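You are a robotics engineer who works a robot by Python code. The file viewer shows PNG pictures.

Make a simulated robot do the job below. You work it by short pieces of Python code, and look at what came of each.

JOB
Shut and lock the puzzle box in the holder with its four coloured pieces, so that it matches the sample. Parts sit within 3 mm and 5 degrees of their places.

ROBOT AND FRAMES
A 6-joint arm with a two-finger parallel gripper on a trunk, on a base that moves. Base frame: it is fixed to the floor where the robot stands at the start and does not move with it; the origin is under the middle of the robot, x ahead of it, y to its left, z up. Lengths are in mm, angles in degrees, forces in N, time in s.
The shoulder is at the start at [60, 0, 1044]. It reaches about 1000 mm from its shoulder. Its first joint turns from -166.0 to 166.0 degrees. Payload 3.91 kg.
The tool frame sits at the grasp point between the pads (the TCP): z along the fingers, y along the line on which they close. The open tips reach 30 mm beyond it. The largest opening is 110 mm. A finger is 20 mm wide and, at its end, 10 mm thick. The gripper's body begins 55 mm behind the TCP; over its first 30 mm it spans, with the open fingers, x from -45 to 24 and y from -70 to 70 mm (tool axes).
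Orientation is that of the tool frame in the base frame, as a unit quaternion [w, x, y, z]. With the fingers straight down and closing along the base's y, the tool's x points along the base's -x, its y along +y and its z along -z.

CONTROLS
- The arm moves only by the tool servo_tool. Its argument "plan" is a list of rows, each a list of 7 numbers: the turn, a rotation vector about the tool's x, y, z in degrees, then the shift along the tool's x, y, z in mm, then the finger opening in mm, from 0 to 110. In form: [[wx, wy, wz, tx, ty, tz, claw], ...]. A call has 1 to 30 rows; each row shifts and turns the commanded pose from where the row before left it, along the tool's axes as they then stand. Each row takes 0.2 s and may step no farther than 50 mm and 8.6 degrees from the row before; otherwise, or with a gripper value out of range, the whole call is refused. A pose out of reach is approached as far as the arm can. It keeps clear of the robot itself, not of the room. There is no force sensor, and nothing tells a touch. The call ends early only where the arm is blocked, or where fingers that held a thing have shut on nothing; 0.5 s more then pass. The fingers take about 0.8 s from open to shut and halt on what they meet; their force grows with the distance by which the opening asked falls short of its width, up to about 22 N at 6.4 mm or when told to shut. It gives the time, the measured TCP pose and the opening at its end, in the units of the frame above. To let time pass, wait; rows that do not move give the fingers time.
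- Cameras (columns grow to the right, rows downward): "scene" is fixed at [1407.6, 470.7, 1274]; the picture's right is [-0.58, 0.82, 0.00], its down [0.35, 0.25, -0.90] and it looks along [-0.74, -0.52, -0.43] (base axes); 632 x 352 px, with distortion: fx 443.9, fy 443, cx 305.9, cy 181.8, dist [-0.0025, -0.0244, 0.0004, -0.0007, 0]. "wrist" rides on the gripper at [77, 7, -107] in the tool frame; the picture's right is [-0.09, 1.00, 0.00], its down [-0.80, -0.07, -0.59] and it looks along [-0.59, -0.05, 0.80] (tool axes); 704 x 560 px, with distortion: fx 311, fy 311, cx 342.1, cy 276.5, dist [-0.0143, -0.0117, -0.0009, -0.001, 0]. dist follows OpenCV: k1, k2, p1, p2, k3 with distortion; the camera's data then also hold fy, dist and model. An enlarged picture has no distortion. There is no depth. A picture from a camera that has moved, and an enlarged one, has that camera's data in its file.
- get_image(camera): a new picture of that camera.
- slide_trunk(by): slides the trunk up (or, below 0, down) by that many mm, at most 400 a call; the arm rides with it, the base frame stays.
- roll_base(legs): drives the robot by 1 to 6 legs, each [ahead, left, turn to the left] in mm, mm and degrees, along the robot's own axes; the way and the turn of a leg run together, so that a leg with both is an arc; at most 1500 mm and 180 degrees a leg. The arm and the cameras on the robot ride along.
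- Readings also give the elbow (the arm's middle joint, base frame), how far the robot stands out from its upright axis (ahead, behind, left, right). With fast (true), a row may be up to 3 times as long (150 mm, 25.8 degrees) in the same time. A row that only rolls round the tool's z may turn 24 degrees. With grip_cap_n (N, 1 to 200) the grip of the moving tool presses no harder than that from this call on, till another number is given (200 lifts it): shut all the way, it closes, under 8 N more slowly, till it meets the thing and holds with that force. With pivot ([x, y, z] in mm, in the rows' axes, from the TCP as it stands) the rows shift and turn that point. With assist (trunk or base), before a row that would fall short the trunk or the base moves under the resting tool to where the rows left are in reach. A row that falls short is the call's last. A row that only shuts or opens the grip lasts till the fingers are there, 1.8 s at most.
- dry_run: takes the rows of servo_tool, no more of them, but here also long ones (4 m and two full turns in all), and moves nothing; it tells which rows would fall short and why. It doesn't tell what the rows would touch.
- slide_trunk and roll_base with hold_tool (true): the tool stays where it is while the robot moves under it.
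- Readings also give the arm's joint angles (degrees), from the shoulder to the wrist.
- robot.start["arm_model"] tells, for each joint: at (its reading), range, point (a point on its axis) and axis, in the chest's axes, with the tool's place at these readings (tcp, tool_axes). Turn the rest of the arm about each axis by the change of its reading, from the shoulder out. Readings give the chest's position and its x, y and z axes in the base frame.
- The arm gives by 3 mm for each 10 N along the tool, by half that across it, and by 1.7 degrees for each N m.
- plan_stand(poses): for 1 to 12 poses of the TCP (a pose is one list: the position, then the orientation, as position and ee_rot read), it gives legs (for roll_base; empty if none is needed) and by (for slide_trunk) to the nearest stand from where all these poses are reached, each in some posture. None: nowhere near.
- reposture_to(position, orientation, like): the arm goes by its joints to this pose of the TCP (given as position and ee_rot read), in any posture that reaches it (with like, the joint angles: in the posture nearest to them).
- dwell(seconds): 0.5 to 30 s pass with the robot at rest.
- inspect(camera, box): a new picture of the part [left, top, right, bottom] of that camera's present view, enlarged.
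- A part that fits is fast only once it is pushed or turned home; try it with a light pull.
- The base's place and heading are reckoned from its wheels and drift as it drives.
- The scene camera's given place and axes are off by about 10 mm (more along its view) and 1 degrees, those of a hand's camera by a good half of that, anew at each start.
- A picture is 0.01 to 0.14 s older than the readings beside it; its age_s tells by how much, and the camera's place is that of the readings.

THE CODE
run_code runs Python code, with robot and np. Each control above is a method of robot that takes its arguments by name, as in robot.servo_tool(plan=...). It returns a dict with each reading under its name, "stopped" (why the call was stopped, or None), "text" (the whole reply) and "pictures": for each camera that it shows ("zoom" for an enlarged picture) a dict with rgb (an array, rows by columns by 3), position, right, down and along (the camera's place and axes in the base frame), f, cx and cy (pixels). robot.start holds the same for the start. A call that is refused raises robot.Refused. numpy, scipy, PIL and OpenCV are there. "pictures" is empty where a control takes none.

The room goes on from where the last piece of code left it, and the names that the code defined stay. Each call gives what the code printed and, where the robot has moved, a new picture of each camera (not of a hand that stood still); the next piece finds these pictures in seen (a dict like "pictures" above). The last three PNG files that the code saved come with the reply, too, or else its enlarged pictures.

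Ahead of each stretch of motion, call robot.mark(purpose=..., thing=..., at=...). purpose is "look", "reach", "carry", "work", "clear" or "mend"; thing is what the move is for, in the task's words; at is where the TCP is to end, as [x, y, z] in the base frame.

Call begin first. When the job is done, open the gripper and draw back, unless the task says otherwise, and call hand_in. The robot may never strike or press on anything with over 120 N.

Request:
begin()

```text
The code runs in /workdir/runs/start0.
clock: 0.0
position: [394.3, -298.7, 1110.6]
ee_rot: [0.0, 0.001, 1.0, 0.001]
finger_gap: 110.2
joint angles: [33.4, 21.4, 0.0, 84.3, 0.0, 74.3, -33.4]
elbow: [152.4, -62.7, 1462.6]
trunk travel left (down, up): [-459.0, 81.0]
robot x, y, heading: [-1.8, -3.2, 0.1]
stands out: [482.0, 280.0, 280.0, 369.0]
chest position: [0.6, -0.9, 1045.3]
chest axes: [[1.0, 0.0, -0.0005], [0.0, 1.0, 0.0008], [0.0005, -0.0008, 1.0]]
at 0 s; pictures: scene, wrist
```

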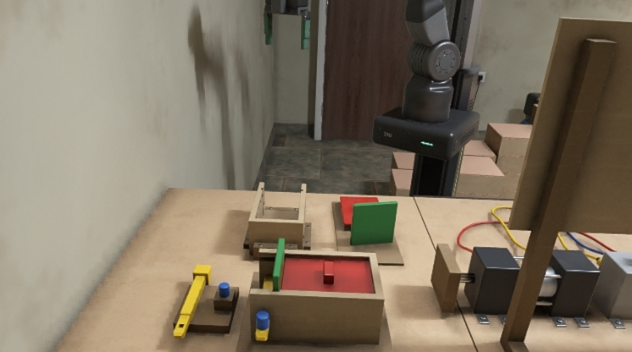

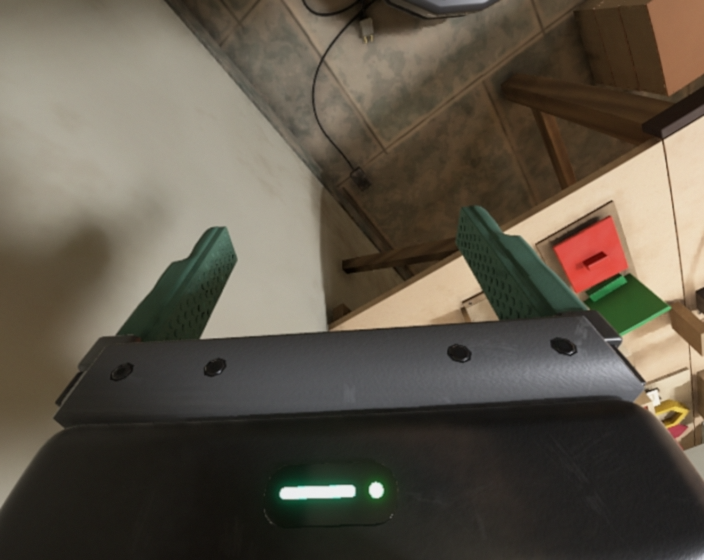

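```python
print(robot.start.keys())
print(robot.start['text'])
print(robot.start['arm_model'])
for k,p in robot.start['pictures'].items():
    print(k,{a:b for a,b in p.items() if a!='rgb'})
r=robot.inspect(camera='scene',box=[160,170,420,352])
print(r['text'])
r=robot.inspect(camera='scene',box=[235,230,395,350])
r=robot.inspect(camera='scene',box=[230,175,330,260])
```

```text
dict_keys(['stopped', 'text', 'clock', 'position', 'ee_rot', 'finger_gap', 'joint angles', 'elbow', 'trunk travel left (down, up)', 'robot x, y, heading', 'stands out', 'chest position', 'chest axes', 'pictures', 'arm_model'])
clock: 0.0
position: [394.3, -298.7, 1110.6]
ee_rot: [0.0, 0.001, 1.0, 0.001]
finger_gap: 110.2
joint angles: [33.4, 21.4, 0.0, 84.3, 0.0, 74.3, -33.4]
elbow: [152.4, -62.7, 1462.6]
trunk travel left (down, up): [-459.0, 81.0]
robot x, y, heading: [-1.8, -3.2, 0.1]
stands out: [482.0, 280.0, 280.0, 369.0]
chest position: [0.6, -0.9, 1045.3]
chest axes: [[1.0, 0.0, -0.0005], [0.0, 1.0, 0.0008], [0.0005, -0.0008, 1.0]]
{'at': [33.41, 21.38, 0.0, 84.34, 0.0, 74.28, -33.41], 'range': [[-164.0, 164.0], [-84.0, 118.0], [0.0, 0.0], [2.0, 152.0], [-164.0, 164.0], [-115.0, 115.0], [-172.0, 172.0]], 'point': [[59.5, 0.7, -179.8], [59.4, 0.8, 0.2], [98.6, -25.0, 120.3], [151.2, -59.5, 418.9], [232.5, -113.2, 339.6], [393.4, -297.3, 273.5], [393.4, -297.4, 203.5]], 'axis': [[0.0005, -0.0008, -1.0], [0.5506, 0.8347, -0.0004], [0.0, 0.0, 0.0], [0.5506, 0.8347, -0.0004], [0.8037, -0.5302, -0.2702], [0.5506, 0.8348, -0.0004], [0.0004, -0.0008, -1.0]], 'slides': [False, False, False, False, False, False, False], 'tcp': [393.5, -297.5, 68.5], 'tool_axes': [[-1.0, -0.0001, -0.0004], [-0.0001, 1.0, -0.0008], [0.0004, -0.0008, -1.0]]}
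scene {'position': array([1407.6,  470.7, 1274. ]), 'right': array([-0.5771,  0.8166,  0.    ]), 'down': array([ 0.3506,  0.2478, -0.9032]), 'along': array([-0.7376, -0.5213, -0.4293]), 'f': 443.9, 'cx': 305.9, 'cy': 181.8, 'fy': 443.0, 'dist': array([-0.0025, -0.0244,  0.0004, -0.0007,  0.    ]), 'model': 'radial', 'age_s': 0.045}
wrist {'position': array([ 316.3, -291.6, 1219.2]), 'right': array([8.630e-02, 9.962e-01, 4.000e-04]), 'down': array([ 0.8012, -0.0697,  0.5943]), 'along': array([ 0.5921, -0.051 , -0.8042]), 'f': 311.0, 'cx': 342.1, 'cy': 276.5, 'fy': 311.0, 'dist': array([-0.0143, -0.0117, -0.0009, -0.001 ,  0.    ]), 'model': 'radial', 'age_s': 0.041}
1.92 times; it has an f, cx and cy of its own
at 0 s; pictures: 002_zoom.png, 003_zoom.png, 004_zoom.png
```

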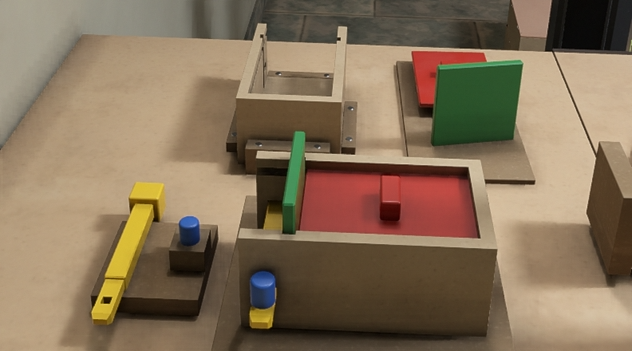

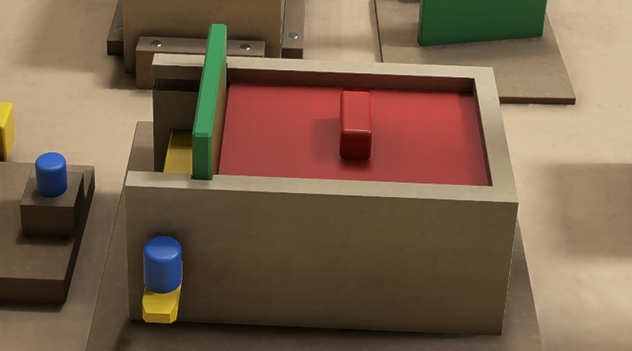

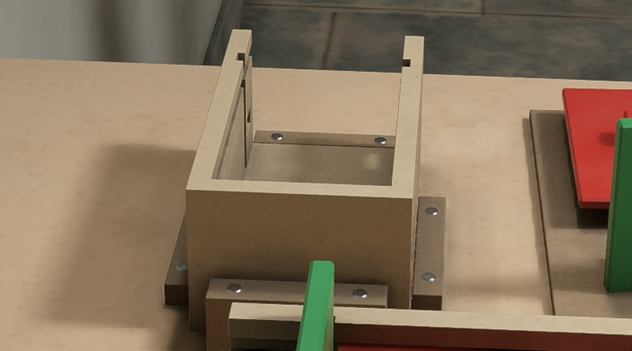

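```python
r=robot.inspect(camera='scene',box=[325,185,420,270])
r=robot.inspect(camera='scene',box=[160,255,250,345])
r=robot.inspect(camera='wrist',box=[520,180,700,350])
```

```text
at 0 s; pictures: 005_zoom.png, 006_zoom.png, 007_zoom.png
```

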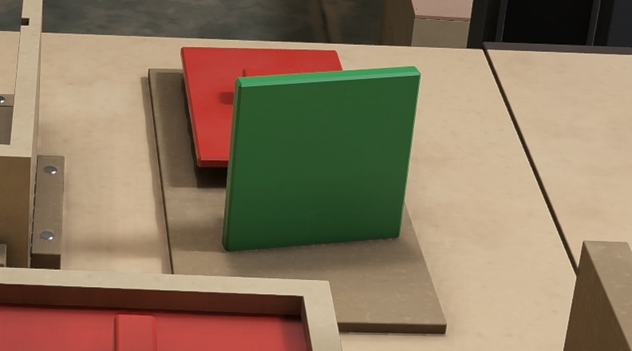

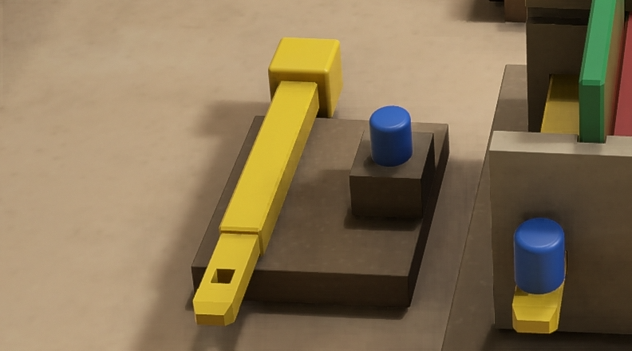

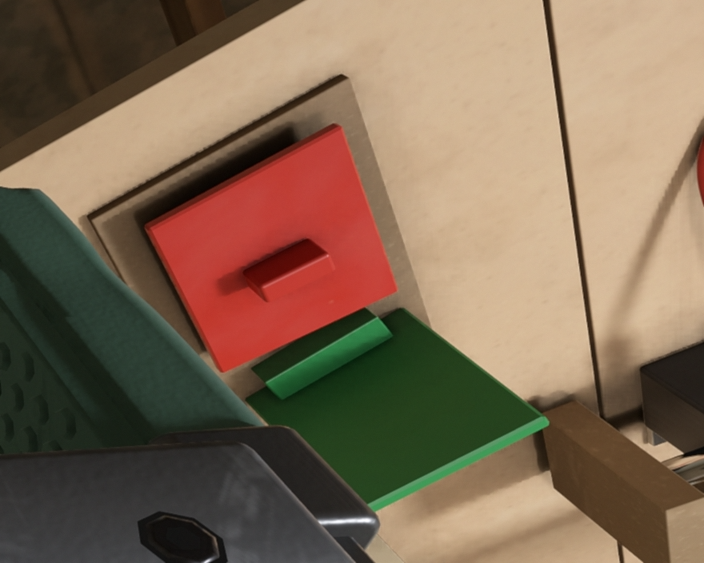

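```python
import cv2
from PIL import Image, ImageDraw
from scipy.spatial.transform import Rotation as Rot
from scipy.optimize import least_squares
np.set_printoptions(precision=2,suppress=True,linewidth=150)
def Kof(p): return np.array([[p['f'],0,p['cx']],[0,p.get('fy',p['f']),p['cy']],[0,0,1.]])
def Dof(p): return np.array(p['dist'],float) if p.get('dist') is not None else np.zeros(5)
def Rof(p): return np.array([p['right'],p['down'],p['along']],float).T
def ray(p,uv):
    n=cv2.undistortPoints(np.array([[uv]],float),Kof(p),Dof(p))[0,0]
    d=Rof(p)@np.array([n[0],n[1],1.]); return np.array(p['position'],float),d/np.linalg.norm(d)
def onz(p,uv,z):
    o,d=ray(p,uv); return o+d*(z-o[2])/d[2]
def proj(p,X):
    X=np.atleast_2d(np.array(X,float)); c=(X-p['position'])@Rof(p)
    return cv2.projectPoints(c,np.zeros(3),np.zeros(3),Kof(p),Dof(p))[0][:,0]
def tri(*obs):
    A=np.zeros((3,3));b=np.zeros(3);rs=[ray(p,uv) for p,uv in obs]
    for o,d in rs:
        M=np.eye(3)-np.outer(d,d);A+=M;b+=M@o
    X=np.linalg.solve(A,b)
    return X,[round(float(np.linalg.norm(np.cross(X-o,d))),1) for o,d in rs]
def zoom(cam,box): return robot.inspect(camera=cam,box=box)['pictures']['zoom']
S0=robot.start['pictures']['scene'];W0=robot.start['pictures']['wrist']
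zs=zoom('scene',[325,185,420,270]); zw=zoom('wrist',[520,180,700,350])
print({a:b for a,b in zs.items() if a!='rgb'})
print({a:b for a,b in zw.items() if a!='rgb'})
for n,a,b in [('red far R',(339,51),(342,128)),('red far L',(181,48),(146,229)),('red near L',(197,163),(222,372)),('green top R',(420,69),(548,421)),('mat far L',(149,69),(88,216))]:
    print(n,tri((zs,a),(zw,b)))
print('seam',tri((S0,(413,197)),(W0,(663,139))))
```

```text
{'position': array([1407.6,  470.7, 1274. ]), 'right': array([-0.58,  0.82,  0.  ]), 'down': array([ 0.35,  0.25, -0.9 ]), 'along': array([-0.74, -0.52, -0.43]), 'f': 1829.6, 'cx': 41.2, 'cy': -13.4, 'age_s': 0.045}
{'position': array([ 316.3, -291.6, 1219.2]), 'right': array([0.09, 1.  , 0.  ]), 'down': array([ 0.8 , -0.07,  0.59]), 'along': array([ 0.59, -0.05, -0.8 ]), 'f': 975.0, 'cx': -523.3, 'cy': 318.3, 'age_s': 0.041}
red far R (array([553.26,  84.26, 799.66]), [9.5, 9.5])
red far L (array([603.45,  11.51, 799.46]), [10.1, 10.1])
red near L (array([704.18,  83.44, 798.18]), [11.1, 11.1])
green top R (array([677.86, 182.45, 872.38]), [8.1, 8.1])
mat far L (array([605.81,  -7.23, 780.91]), [10.6, 10.6])
seam (array([451.11, 131.56, 774.  ]), [11.4, 11.4])
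at 0 s; pictures: 008_zoom.png, 009_zoom.png
```

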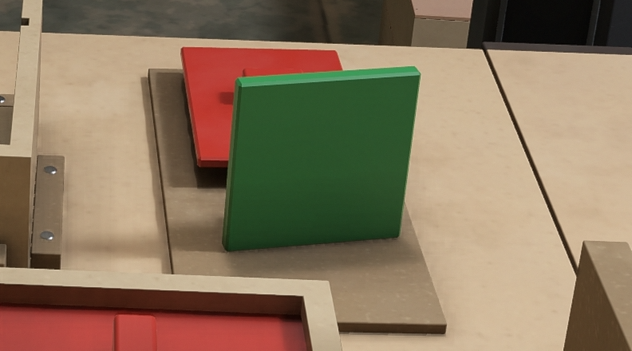

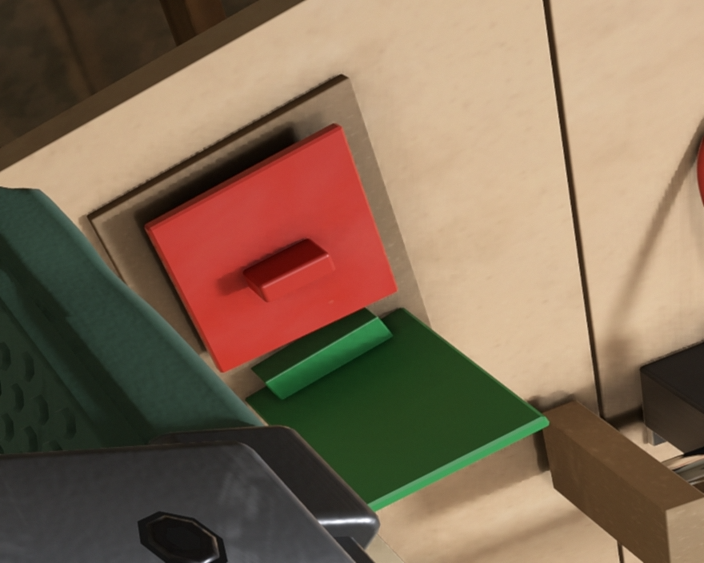

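```python
for n,uv,z in [('table far L',(169,188),768),('seam',(413,197),768),('box near top L',(249,220),845),('box near top R',(303,222),845),('box far top L',(259,183),845),('box far top R',(306,184),845),
  ('bar head',(202,269),805),('bar tip',(180,331),795),('pin',(224,286),830),('sample near top L',(251,291),845),('sample near top R',(385,299),845),('sample far top R',(377,254),845),('sample far top L',(260,250),845),('sample pin',(263,315),830),('easel foot',(515,352),768),('brown',(440,245),850)]:
    print(n,onz(S0,uv,z))
z1=zoom('scene',[245,178,315,230]);z2=zoom('scene',[245,232,315,300]);z3=zoom('scene',[240,290,300,350])
```

```text
table far L [ 772.38 -410.56  768.  ]
seam [456.79 123.72 768.  ]
box near top L [871.8  -40.71 845.  ]
box near top R [818.52  47.66 845.  ]
box far top L [ 736.2  -132.34  845.  ]
box far top R [679.73 -43.45 845.  ]
bar head [995.37 -42.   805.  ]
bar tip [1110.05   33.6   795.  ]
pin [1027.94   46.13  830.  ]
sample near top L [1026.02  101.41  845.  ]
sample near top R [927.64 271.67 845.  ]
sample far top R [832.45 210.23 845.  ]
sample far top L [936.57  42.27 845.  ]
sample pin [1042.42  137.69  830.  ]
easel foot [837.98 445.33 768.  ]
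brown [752.8  289.21 850.  ]
at 0 s; pictures: 010_zoom.png, 011_zoom.png, 012_zoom.png
```

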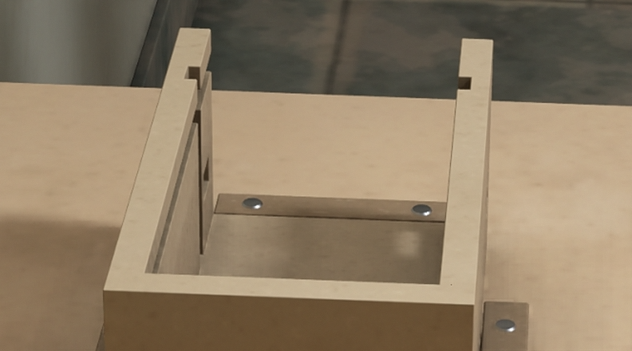

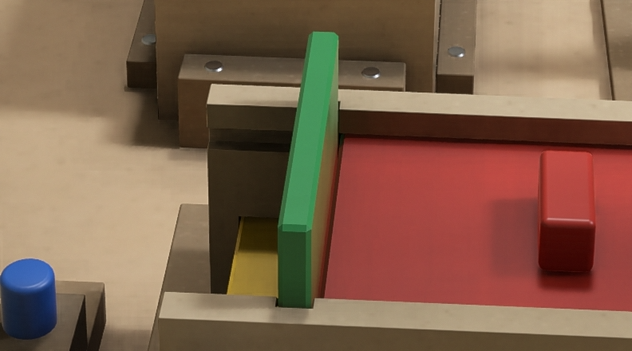

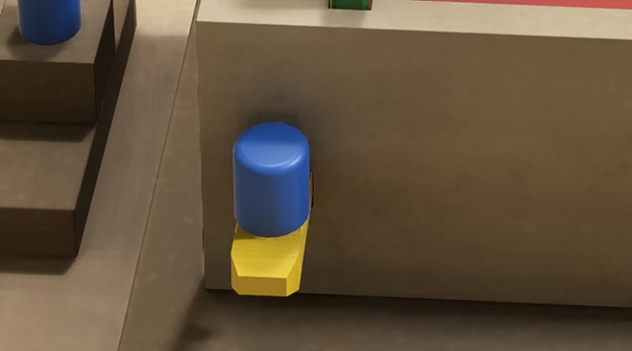

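```python
TH=np.radians(30.6);U=np.array([np.cos(TH),np.sin(TH),0]);V=np.array([-np.sin(TH),np.cos(TH),0]);Z=np.array([0,0,1.])
RT=np.array([U,V,Z]).T
def t2b(p): return RT@np.array(p,float)
def b2t(p): return np.array(p,float)@RT
for n,uv in [('plug',(367,32)),('cable',(315,95)),('cable end',(360,178)),('base edge',(440,17)),('base edge2',(392,3)),('base edge3',(495,3)),('wall foot a',(165,0)),('wall foot b',(318,180)),('leg foot corner',(335,190)),('leg foot seam',(508,85)),('leg2',(540,115)),('carton',(578,70))]:
    X=onz(W0,uv,0);print(n,X,b2t(X))
for n,uv in [('edge a',(330,327)),('edge b',(663,139))]:
    X=onz(W0,uv,772);print(n,X,b2t(X))
z1=zoom('wrist',[250,0,620,300]);z2=zoom('scene',[340,0,560,200]);z3=zoom('wrist',[300,0,500,130])
```

```text
plug [ 279.69 -209.6     0.  ] [ 134.05 -322.79    0.  ]
cable [ 437.7  -394.24    0.  ] [ 176.06 -562.15    0.  ]
cable end [ 737.75 -256.47    0.  ] [ 504.46 -596.3     0.  ]
base edge [259.55  14.53   0.  ] [ 230.81 -119.61    0.  ]
base edge2 [ 214.97 -131.82    0.  ] [ 117.93 -222.89    0.  ]
base edge3 [235.92 178.47   0.  ] [293.92  33.52   0.  ]
wall foot a [ 142.48 -807.8     0.  ] [-288.57 -767.84    0.  ]
wall foot b [ 731.44 -422.95    0.  ] [ 414.28 -736.39    0.  ]
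leg foot corner [ 778.05 -359.86    0.  ] [ 486.52 -705.81    0.  ]
leg foot seam [459.92 261.21   0.  ] [528.84  -9.29   0.  ]
leg2 [562.56 396.65   0.  ] [686.13  55.04   0.  ]
carton [429.51 490.64   0.  ] [619.46 203.67   0.  ]
edge a [ 770.64 -355.48  772.  ] [ 482.37 -698.27  772.  ]
edge b [447.47 147.02 772.  ] [ 460.   -101.23  772.  ]
at 0 s; pictures: 013_zoom.png, 014_zoom.png, 015_zoom.png
```

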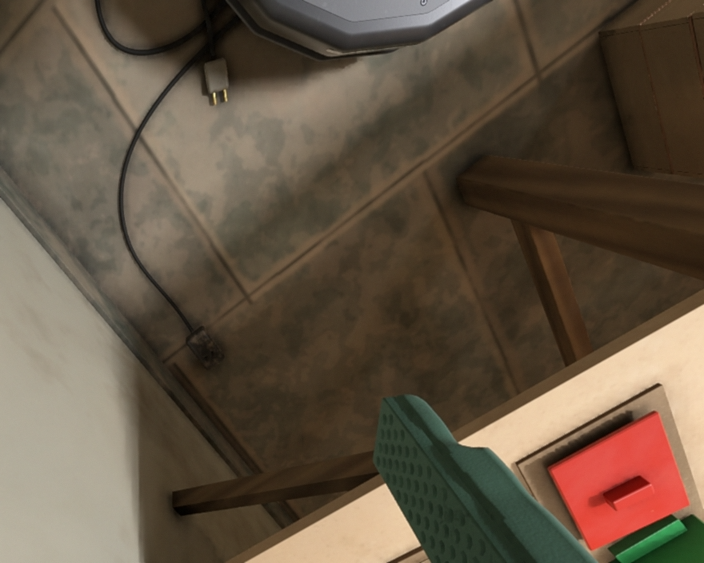

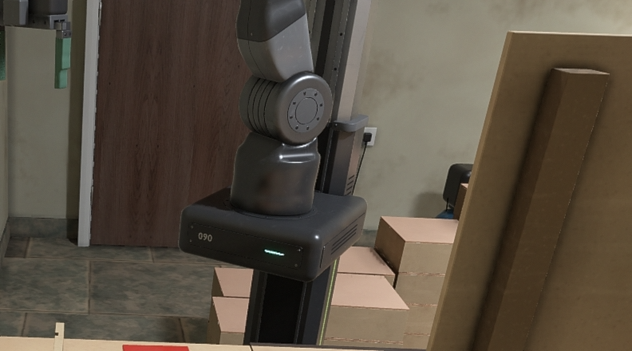

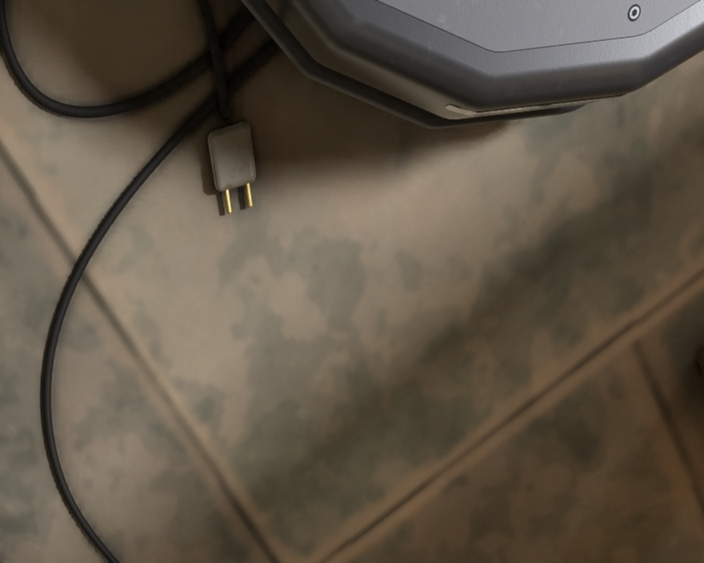

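```python
TH=np.radians(32);U=np.array([np.cos(TH),np.sin(TH),0]);V=np.array([-np.sin(TH),np.cos(TH),0]);RT=np.array([U,V,Z]).T
def q2R(q): return Rot.from_quat([q[1],q[2],q[3],q[0]]).as_matrix()
def R2q(R):
    x,y,z,w=Rot.from_matrix(R).as_quat();return [float(w),float(x),float(y),float(z)]
def Rd(psi,tilt=0):
    a=np.radians(psi);x=np.array([np.cos(a),np.sin(a),0]);z=-Z;y=np.cross(z,x)
    return np.array([x,y,z]).T@Rot.from_rotvec([0,np.radians(tilt),0]).as_matrix()
def row(p0,R0,p1,R1,g):
    return [float(v) for v in list(np.degrees(Rot.from_matrix(R0.T@R1).as_rotvec()))+list(R0.T@(np.array(p1)-p0))+[g]]
st=robot.start;p0=np.array(st['position']);R0=q2R(st['ee_rot'])
for d in (760,780,790,800,810):
    r=robot.dry_run(plan=[row(p0,R0,[60+d,0,840],Rd(212),110)]);print(d,r['text'][:300])
poses=[[630,85,835]+R2q(Rd(122)),[648,-123,870]+R2q(Rd(122)),[995,-42,815]+R2q(Rd(212)),[1028,46,840]+R2q(Rd(302))]
print(robot.plan_stand(poses=poses)['text'])
zf1=zoom('wrist',[110,210,260,345]);zf2=zoom('wrist',[445,190,600,325])
```

```text
760 every row is in reach
780 every row is in reach
790 every row is in reach
800 would fall short: row 1 (row 1: joint 3 at its end (1 is at the shoulder); short by 10.0 mm and 0.0 degrees; no clear posture reaches the last pose from here; it does with the base 100.0 mm ahead and 0.0 to the left; it does with the tool turned by [16.0, -25.0, 0.0] degrees about the base axes; wit
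810 would fall short: row 1 (row 1: joint 3 at its end (1 is at the shoulder); short by 23.0 mm and 1.0 degrees; no clear posture reaches the last pose from here; it does with the base 100.0 mm ahead and 0.0 to the left; it does with the tool turned by [16.0, -25.0, 0.0] degrees about the base axes; wit
legs: None
by: None
at 0 s; pictures: scene, wrist, 022_zoom.png, 023_zoom.png
```

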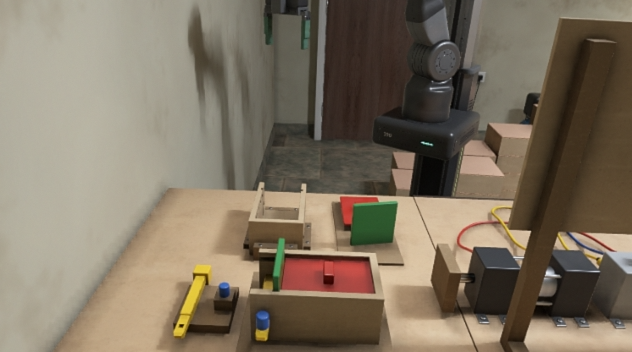

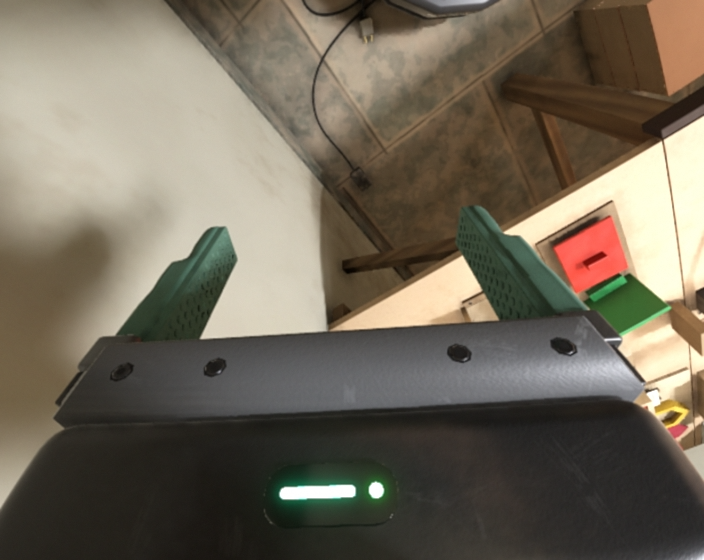

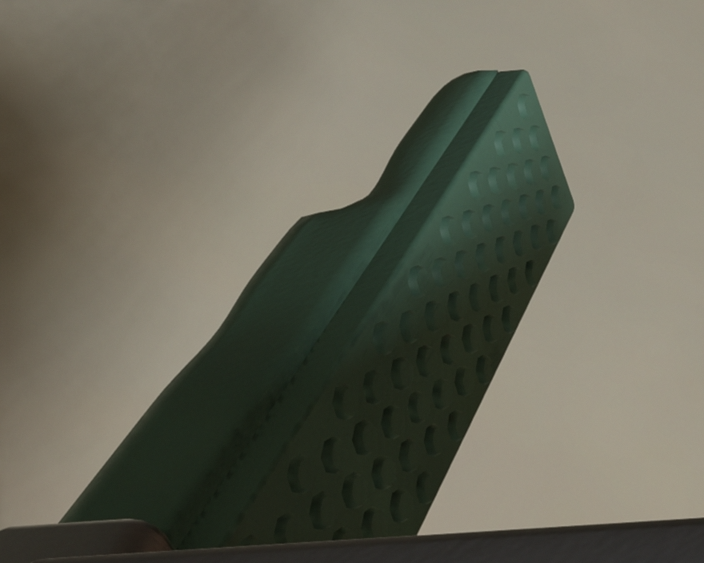

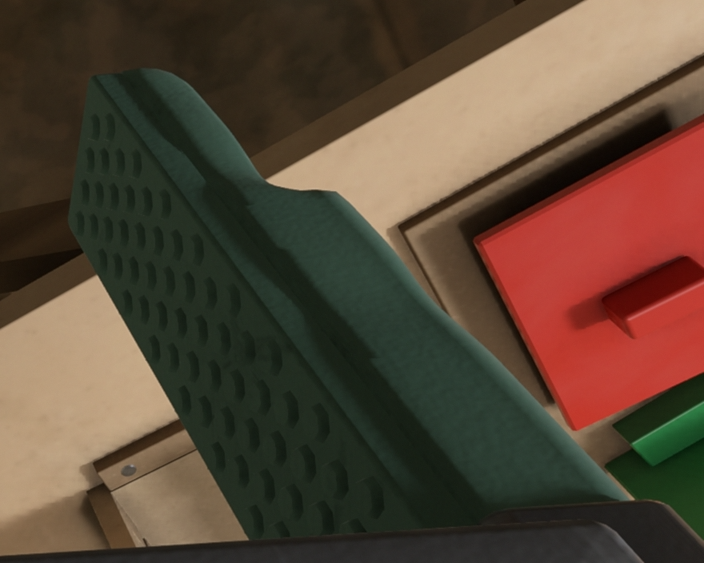

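```python
for ps in ([poses[3]],[poses[2]],poses[:2],poses[:3],[[1028,46,840]+R2q(Rd(212,-30))]):
    print(robot.plan_stand(poses=ps)['text'].replace('\n',' | '))
print('cam in tool',R0.T@(W0['position']-p0));print(np.round(R0.T@Rof(W0),4).tolist())
for zz,uv,y in [(zf1,(527,69),-55),(zf1,(575,208),-55),(zf2,(91,74),55),(zf2,(68,221),55)]:
    o,d=ray(zz,uv);o=R0.T@(o-p0);d=R0.T@d;print(o+d*(y-o[1])/d[1])
for uv in [(375,142),(447,157),(376,122),(447,133)]:
    o,d=ray(S0,uv)
    print([np.round(o+d*(x-o[0])/d[0]) for x in (150,200,250)])
```

```text
legs: None | by: None
legs: None | by: None
legs: [] | by: 0.0
legs: None | by: None
legs: [[150.0, 150.0, 0.0], [0.0, 0.0, -15.0]] | by: 0.0
cam in tool [  78.01    7.16 -108.59]
[[-0.0843, -0.8013, -0.5922], [0.9964, -0.0669, -0.0514], [0.0016, -0.5944, 0.8041]]
[ 12.98 -55.    27.11]
[ -6.79 -55.    27.31]
[16.67 55.   20.95]
[-1.83 55.   21.1 ]
[array([ 150., -139.,  764.]), array([ 200., -115.,  785.]), array([250., -90., 805.])]
[array([150., 103., 768.]), array([200., 117., 788.]), array([250., 132., 808.])]
[array([ 150., -140.,  833.]), array([ 200., -116.,  850.]), array([250., -92., 868.])]
[array([150.,  92., 842.]), array([200., 108., 859.]), array([250., 123., 876.])]
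at 0 s; pictures: scene, wrist
```

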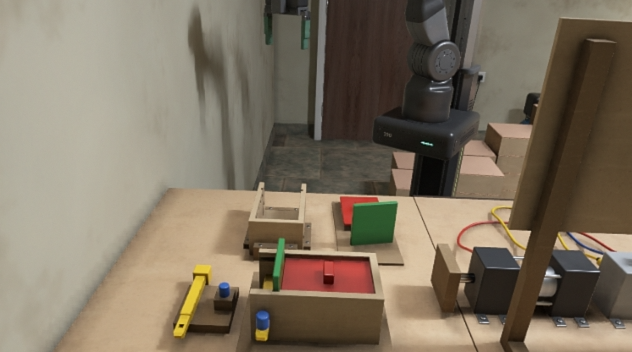

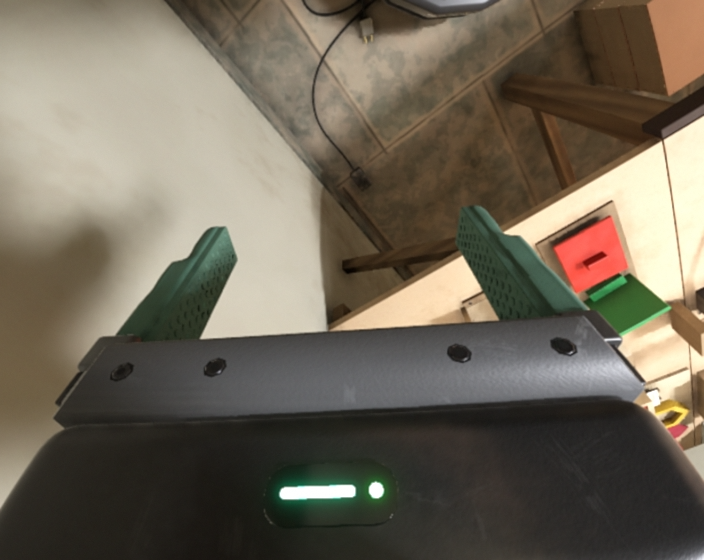

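```python
LOG=[]
def rec(r,name):
    global cur
    cur=r
    print(name,'|',r['stopped'],'| pos',r['position'],'T',b2t(r['position']),'q',r['ee_rot'],'gap',r['finger_gap'],'j',r['joint angles'])
    LOG.append((name,r))
    return r
robot.mark(purpose='reach',thing='red lid',at=[698,-59,1110])
r=rec(robot.roll_base(legs=[[222,0,25]]),'base');print(r['text'])
```

```text
base | None | pos [701.4, -58.4, 1111.1] T [ 563.87 -421.21 1111.1 ] q [-0.001, -0.215, 0.977, 0.001] gap 110.2 j [33.4, 21.4, 0.0, 84.3, 0.0, 74.3, -33.4]
clock: 2.0
position: [701.4, -58.4, 1111.1]
ee_rot: [-0.001, -0.215, 0.977, 0.001]
finger_gap: 110.2
joint angles: [33.4, 21.4, 0.0, 84.3, 0.0, 74.3, -33.4]
elbow: [380.4, 53.1, 1462.0]
trunk travel left (down, up): [-459.0, 81.0]
robot x, y, heading: [216.8, 45.1, 24.7]
stands out: [483.0, 280.0, 280.0, 369.0]
chest position: [218.2, 46.7, 1043.3]
chest axes: [[0.9077, 0.4197, -0.0007], [-0.4197, 0.9077, 0.0008], [0.001, -0.0004, 1.0]]
at 2 s; pictures: scene, wrist
```

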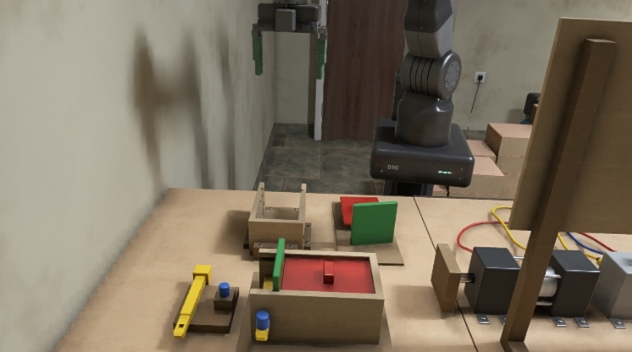

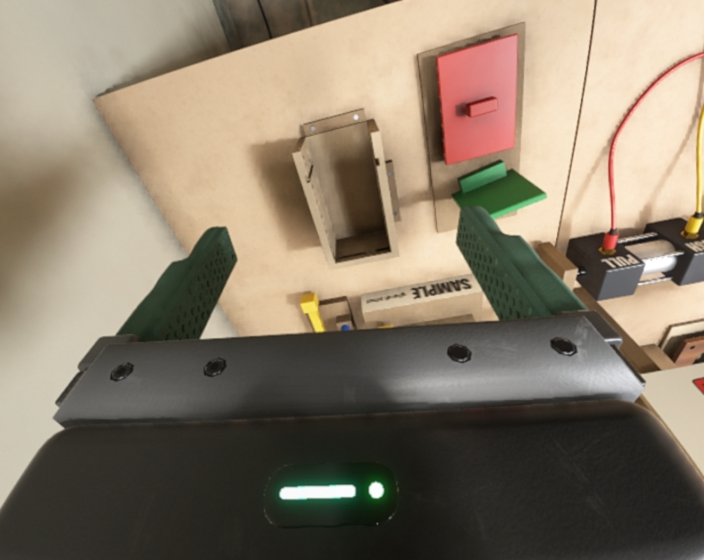

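```python
VW={}
def snap(name,boxes={},sboxes={}):
    g=robot.get_image(camera='wrist');w=g['pictures']['wrist']
    p=np.array(cur['position']);R=q2R(cur['ee_rot'])
    print('cam in tool',R.T@(w['position']-p), 'drot',np.degrees(Rot.from_matrix((R.T@Rof(w))@(R0.T@Rof(W0)).T).as_rotvec()))
    VW[name]=dict(p=p,R=R,w=w,z={},j=cur['joint angles'])
    more(name,boxes,sboxes)
def more(name,boxes={},sboxes={}):
    for k,b in boxes.items(): VW[name]['z'][k]=zoom('wrist',b)
    for k,b in sboxes.items(): VW[name]['z'][k]=zoom('scene',b)
snap('A',{'box':[255,100,465,272],'lid':[400,20,580,175],'smp':[290,255,490,340]})
print({a:b for a,b in seen['scene'].items() if a!='rgb'})
```

```text
cam in tool [  78.03    8.18 -108.46] drot [ 0.04 -0.03  0.25]
{'position': array([1407.6,  470.7, 1274. ]), 'right': array([-0.58,  0.82,  0.  ]), 'down': array([ 0.35,  0.25, -0.9 ]), 'along': array([-0.74, -0.52, -0.43]), 'f': 443.9, 'cx': 305.9, 'cy': 181.8, 'fy': 443.0, 'dist': array([-0.  , -0.02,  0.  , -0.  ,  0.  ]), 'model': 'radial', 'age_s': 0.051}
at 2 s; pictures: 034_zoom.png, 035_zoom.png, 036_zoom.png
```

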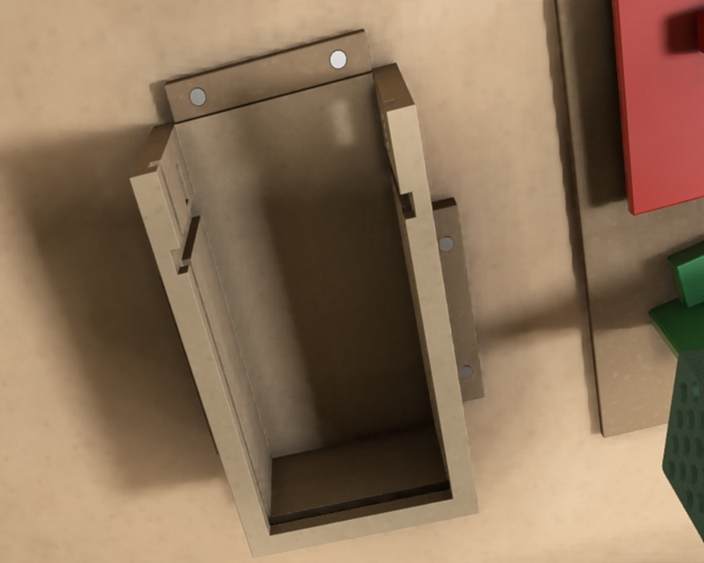

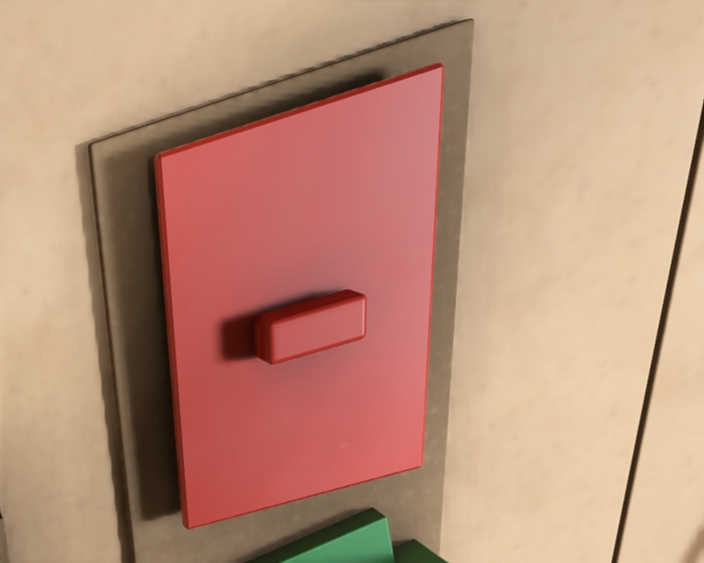

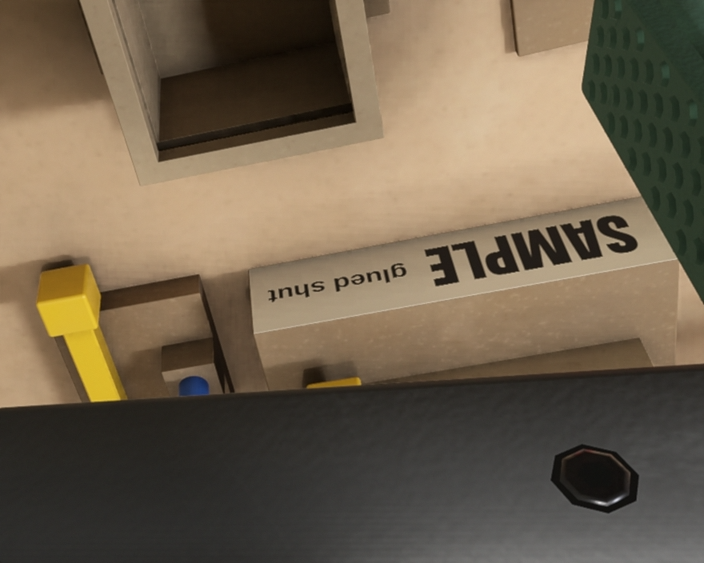

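```python
A=VW['A'];print(A['w']['position'],np.round(Rof(A['w']).T,4).tolist())
more('A',{},{'sbox':[232,175,327,260],'shand':[235,0,345,90]})
za=A['z']
z4=zoom('scene',[245,178,315,230])
for n,a,b in [('front -v outer',(131,178),(179,28)),('front +v outer',(415,104),(494,40)),('back -v outer',(253,556),(104,290)),('back +v outer',(478,513),(475,305)),('back -v in',(270,534),(145,273)),('back +v in',(452,498),(441,284))]:
    X,e=tri((za['box'],a),(z4,b));print(n,b2t(X),e)
for n,a,b,c in [('red far R',(443,65),(339,51),(342,128)),('red far L',(159,155),(181,48),(146,229)),('red near L',(187,528),(197,163),(222,372)),('mat far L',(90,145),(149,69),(88,216))]:
    X,e=tri((za['lid'],a),(zs,b));X2,e2=tri((za['lid'],a),(zw,c));print(n,b2t(X),e,b2t(X2),e2)
for uv in [(271,323),(366,295),(366,337),(273,363)]: print(b2t(onz(za['lid'],uv,815)))
```

```text
[ 627.4  -83.9 1219.7] [[-0.3376, 0.9413, -0.0], [0.7576, 0.2717, 0.5935], [0.5586, 0.2003, -0.8048]]
front -v outer [ 571.22 -488.64  853.59] [9.3, 9.3]
front +v outer [ 568.25 -387.11  853.06] [8.2, 8.2]
back -v outer [ 738.23 -484.56  853.28] [8.9, 8.9]
back +v outer [ 735.69 -383.31  852.72] [7.9, 7.9]
back -v in [ 728.16 -474.63  853.36] [9.0, 9.0]
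back +v in [ 725.68 -393.37  852.98] [7.9, 7.9]
red far R [ 512.99 -222.89  799.03] [8.3, 8.3] [ 512.12 -214.62  803.78] [1.3, 1.3]
red far L [ 517.48 -310.75  799.5 ] [9.4, 9.4] [ 516.6  -300.94  801.85] [0.7, 0.7]
red near L [ 640.36 -303.76  797.58] [9.8, 9.8] [ 638.97 -293.24  801.31] [1.4, 1.4]
mat far L [ 511.04 -328.59  781.57] [9.2, 9.2] [ 510.3  -317.8   781.09] [1.3, 1.3]
[ 570.69 -269.39  815.  ]
[ 568.94 -238.71  815.  ]
[ 581.87 -237.7   815.  ]
[ 583.35 -268.36  815.  ]
at 2 s; pictures: 037_zoom.png, 038_zoom.png, 039_zoom.png
```

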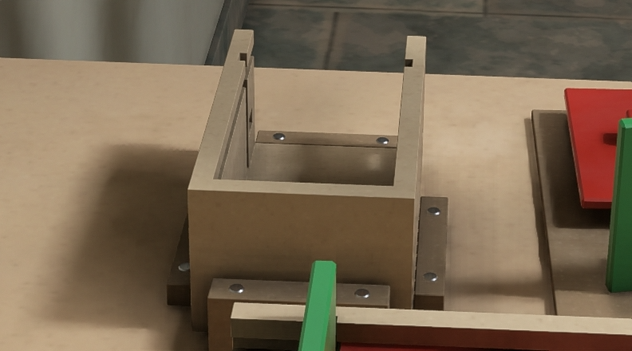

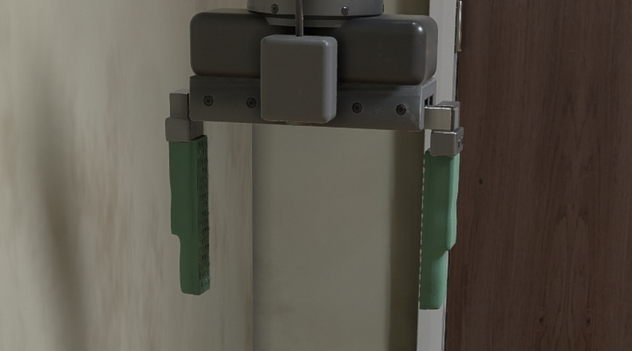

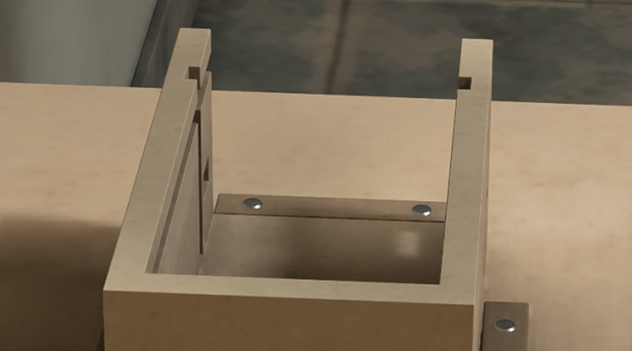

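```python
from scipy.spatial.transform import Slerp
from scipy.interpolate import make_interp_spline
cmd=dict(p=np.array([701.2,-58.0,1112.0]),R=Rd(204.8),g=110.)
def plan_path(pts,R1=None,g=None,v=40,blend=30,rot=(0,1),gr=(0,1),nmin=2,dry=False):
    P=[cmd['p']]+[np.array(p,float) for p in pts]
    R1=cmd['R'] if R1 is None else R1; g=cmd['g'] if g is None else g
    D=[P[0]]
    for i in range(1,len(P)-1):
        a,b,c=P[i-1],P[i],P[i+1];la,lc=np.linalg.norm(a-b),np.linalg.norm(c-b)
        bl=blend[i-1] if np.ndim(blend) else blend
        s=b+(a-b)/la*min(bl,la*.5);e=b+(c-b)/lc*min(bl,lc*.5)
        for t in np.linspace(0,1,20): D.append((1-t)**2*s+2*t*(1-t)*b+t*t*e)
    D.append(P[-1]);D=np.array(D);s=np.r_[0,np.cumsum(np.linalg.norm(np.diff(D,axis=0),axis=1)+1e-9)];L=s[-1]
    rv=Rot.from_matrix(cmd['R'].T@R1).as_rotvec()
    for n in range(nmin,31):
        w=np.minimum(1,np.minimum(np.arange(1,n+1),np.arange(n,0,-1))/2.5);f=np.cumsum(w)/w.sum()
        rows=[];p,R=cmd['p'],cmd['R']
        for t in f:
            q=np.array([np.interp(t*L,s,D[:,k]) for k in range(3)])
            Rq=cmd['R']@Rot.from_rotvec(rv*np.clip((t-rot[0])/(rot[1]-rot[0]),0,1)).as_matrix()
            gq=cmd['g']+(g-cmd['g'])*np.clip((t-gr[0])/(gr[1]-gr[0]),0,1)
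            rows.append(row(p,R,q,Rq,float(np.clip(gq,0,110))));p,R=q,Rq
        a=np.array(rows)
        if np.linalg.norm(a[:,:3],axis=1).max()<8.4 and np.linalg.norm(a[:,3:6],axis=1).max()<=v: break
    return rows,P[-1],R1,g
def go(name,pts,R1=None,g=None,cap=None,**k):
    rows,p,R,g=plan_path([t2b(p) for p in pts],R1,g,**k)
    d=robot.dry_run(plan=rows)['text']
    if 'every row is in reach' not in d: print('NOT RUN',d);return None
    r=robot.servo_tool(plan=rows) if cap is None else robot.servo_tool(plan=rows,grip_cap_n=cap)
    cmd.update(p=p,R=R,g=g);rec(r,name)
    print('  rows',len(rows),'reading-cmd (T)',b2t(np.array(r['position'])-p),'rot',b2t(np.degrees(Rot.from_matrix(q2R(r['ee_rot'])@R.T).as_rotvec())))
    return r
CN=np.array([77.,7,-107]);RN=Rot.from_matrix(Rd(180).T@Rof(W0)).as_matrix()
def snap(name,boxes={},sboxes={}):
    g=robot.get_image(camera='wrist');w=g['pictures']['wrist']
    p=np.array(cur['position']);R=q2R(cur['ee_rot'])
    Rp=Rot.from_matrix(Rof(w)).as_matrix()@RN.T;pp=w['position']-Rp@CN
    print('  picture-cmd (T)',b2t(pp-cmd['p']),'rot',b2t(np.degrees(Rot.from_matrix(Rp@cmd['R'].T).as_rotvec())))
    VW[name]=dict(p=p,R=R,pp=pp,Rp=Rp,pc=cmd['p'].copy(),Rc=cmd['R'].copy(),w=w,z={},j=cur['joint angles'],gap=cur['finger_gap'])
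    more(name,boxes,sboxes)
A['Rp']=Rot.from_matrix(Rof(A['w'])).as_matrix()@RN.T;A['pp']=A['w']['position']-A['Rp']@CN;A['pc']=cmd['p'].copy();A['Rc']=cmd['R'].copy();A['gap']=110.2
more('A',{'box1':[280,100,400,196],'box2':[300,180,420,276],'lid1':[420,20,540,116],'lid2':[420,85,540,181],'gate':[435,145,555,241]})
robot.mark(purpose='reach',thing='red lid',at=list(t2b([577,-252,833])))
go('toB',[[566,-320,1010]],Rd(160),g=75)
snap('B')
```

```text
toB | None | pos [648.0, 27.5, 1007.6] T [ 564.11 -320.07 1007.6 ] q [0.0, 0.175, 0.985, 0.0] gap 75.1 j [21.7, 21.2, 0.0, 104.2, -0.1, 54.6, 23.4]
  rows 7 reading-cmd (T) [-1.89 -0.07 -2.4 ] rot [ 0.    0.   -0.15]
  picture-cmd (T) [-2.72  0.49 -1.43] rot [-0.09 -0.09 -0.32]
at 4 s; pictures: scene, wrist, 042_zoom.png, 043_zoom.png, 044_zoom.png
```

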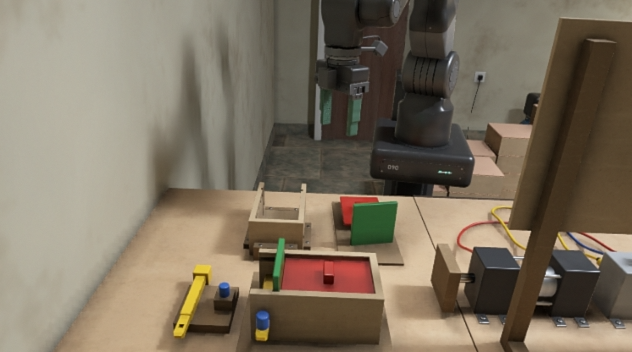

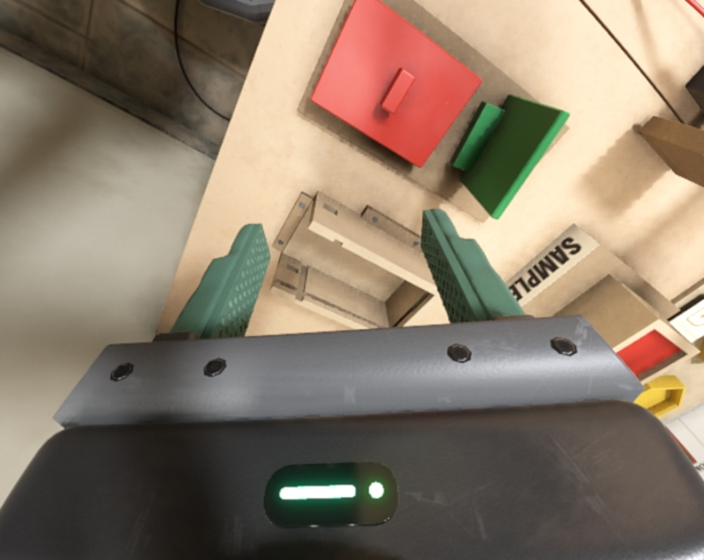

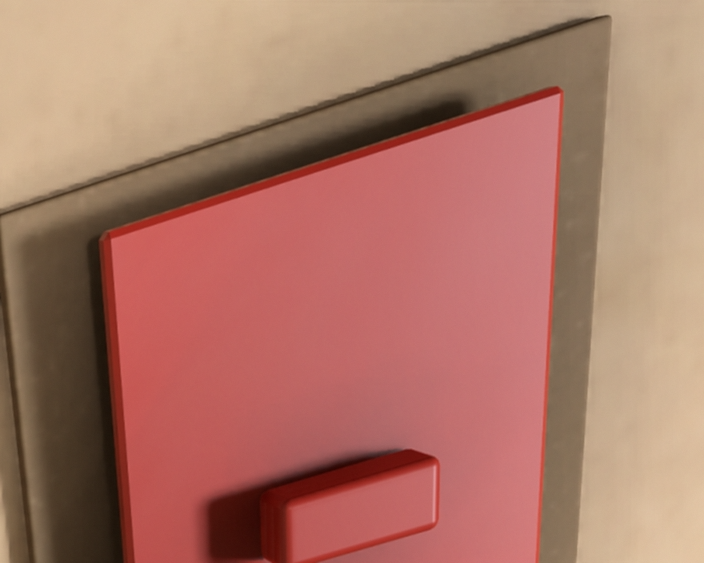

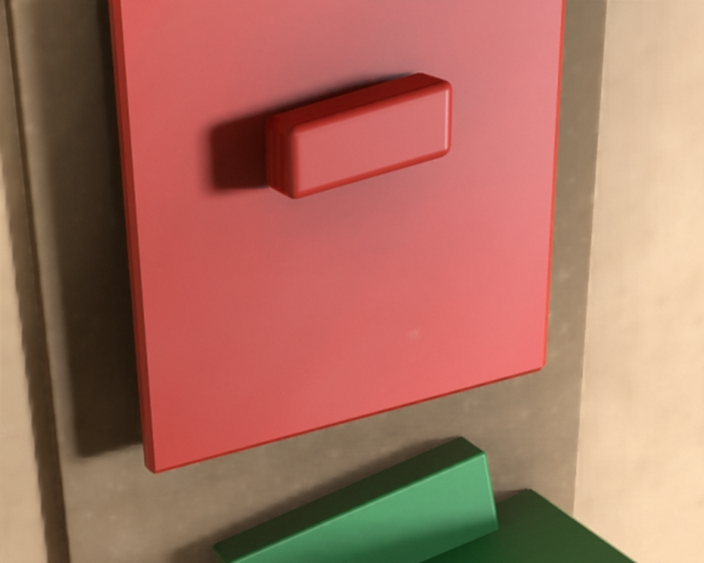

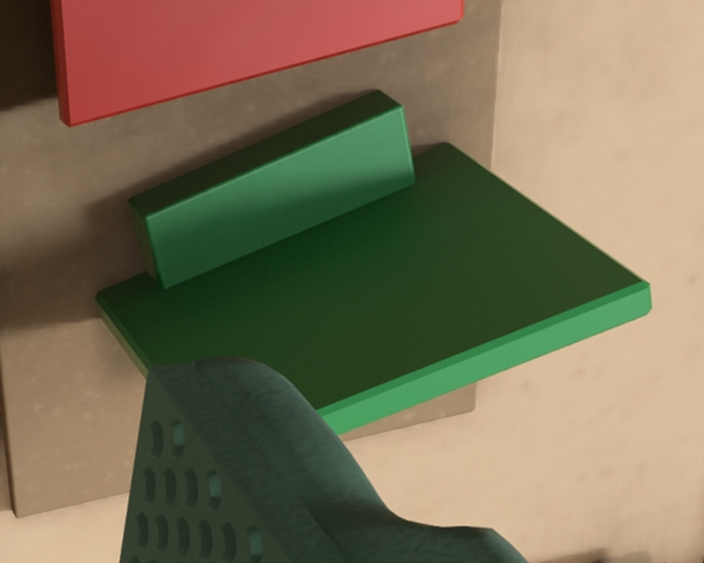

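```python
more('B',{'fL':[200,205,320,301],'fR':[390,195,510,291],'box2':[330,235,450,331],'gate':[440,85,590,225]},{'shand':[300,85,390,145]})
more('B',{'box':[260,185,445,333],'box1':[262,185,392,310],'lid':[290,0,500,172]})
```

```text
at 4 s; pictures: 054_zoom.png, 055_zoom.png, 056_zoom.png
```

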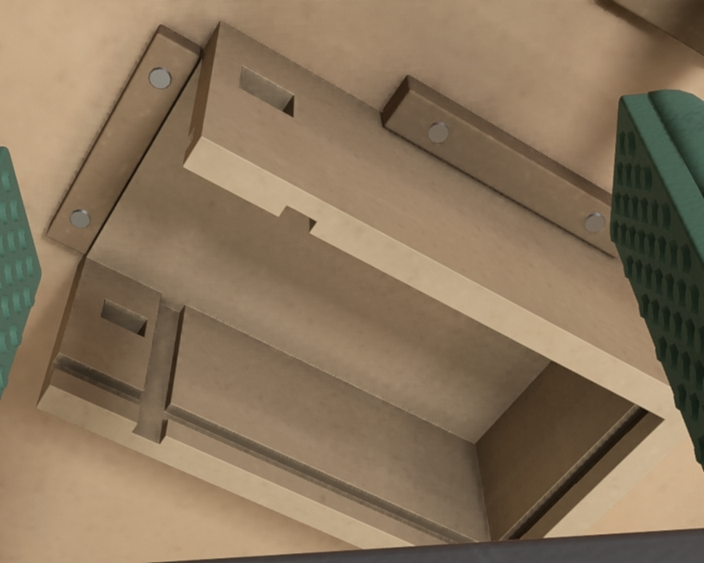

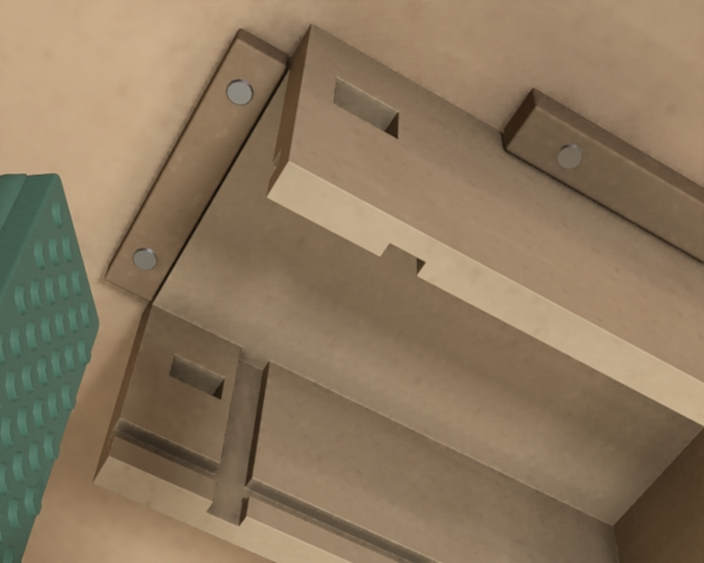

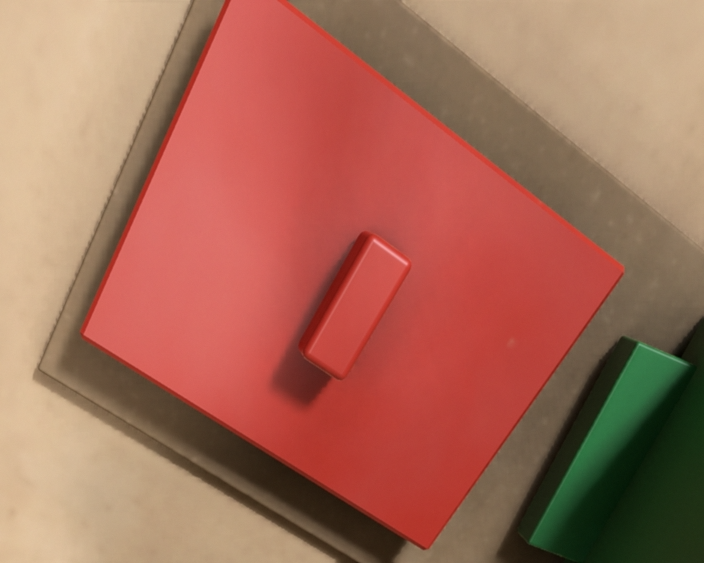

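```python
B=VW['B'];zb=B['z']
for a,b in [((319,329),(358,308)),((159,155),(81,331)),((187,528),(427,549)),((421,467),(624,269))]:
    X,e=tri((za['lid'],a),(zb['lid'],b));print(b2t(X),e)
go('toC',[[577,-252,915]],Rd(125.3),g=42)
snap('C')
```

```text
[ 577.03 -253.37  814.74] [1.0, 1.0]
[ 517.65 -300.53  796.73] [0.7, 0.7]
[ 641.07 -293.76  798.31] [1.0, 1.0]
[ 636.59 -206.46  797.5 ] [0.6, 0.6]
toC | None | pos [619.3, 91.5, 915.3] T [ 573.68 -250.58  915.3 ] q [-0.001, 0.458, 0.889, -0.003] gap 42.0 j [10.8, 30.1, 0.0, 114.0, -0.4, 36.0, 69.0]
  rows 6 reading-cmd (T) [-3.32  1.42  0.3 ] rot [-0.08  0.35  0.19]
  picture-cmd (T) [-2.64  2.22  1.64] rot [-0.24  0.28 -0.02]
at 6 s; pictures: scene, wrist
```

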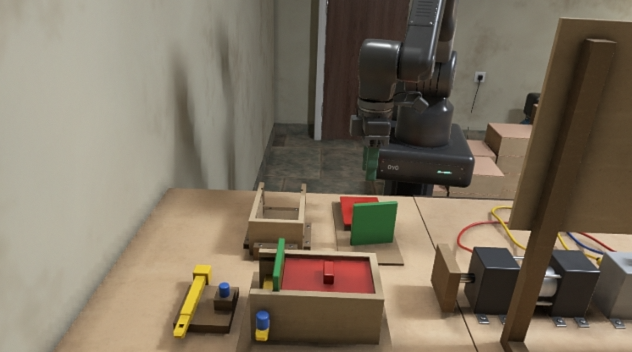

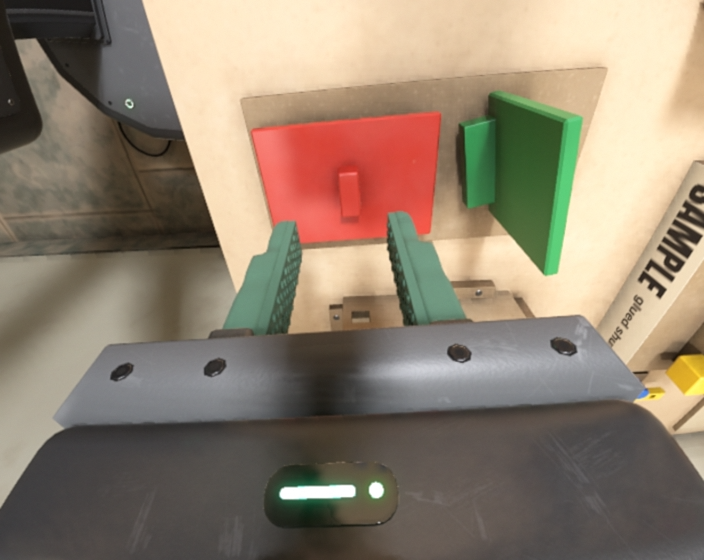

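```python
more('C',{'smp':[590,320,704,420],'mat2':[500,55,620,151],'handle':[290,140,410,236]},{'shand':[330,135,420,195]})
more('C',{'lid':[232,80,452,256],'gate':[400,80,650,280],'box':[315,200,505,352]})
```

```text
at 6 s; pictures: 065_zoom.png, 066_zoom.png, 067_zoom.png
```

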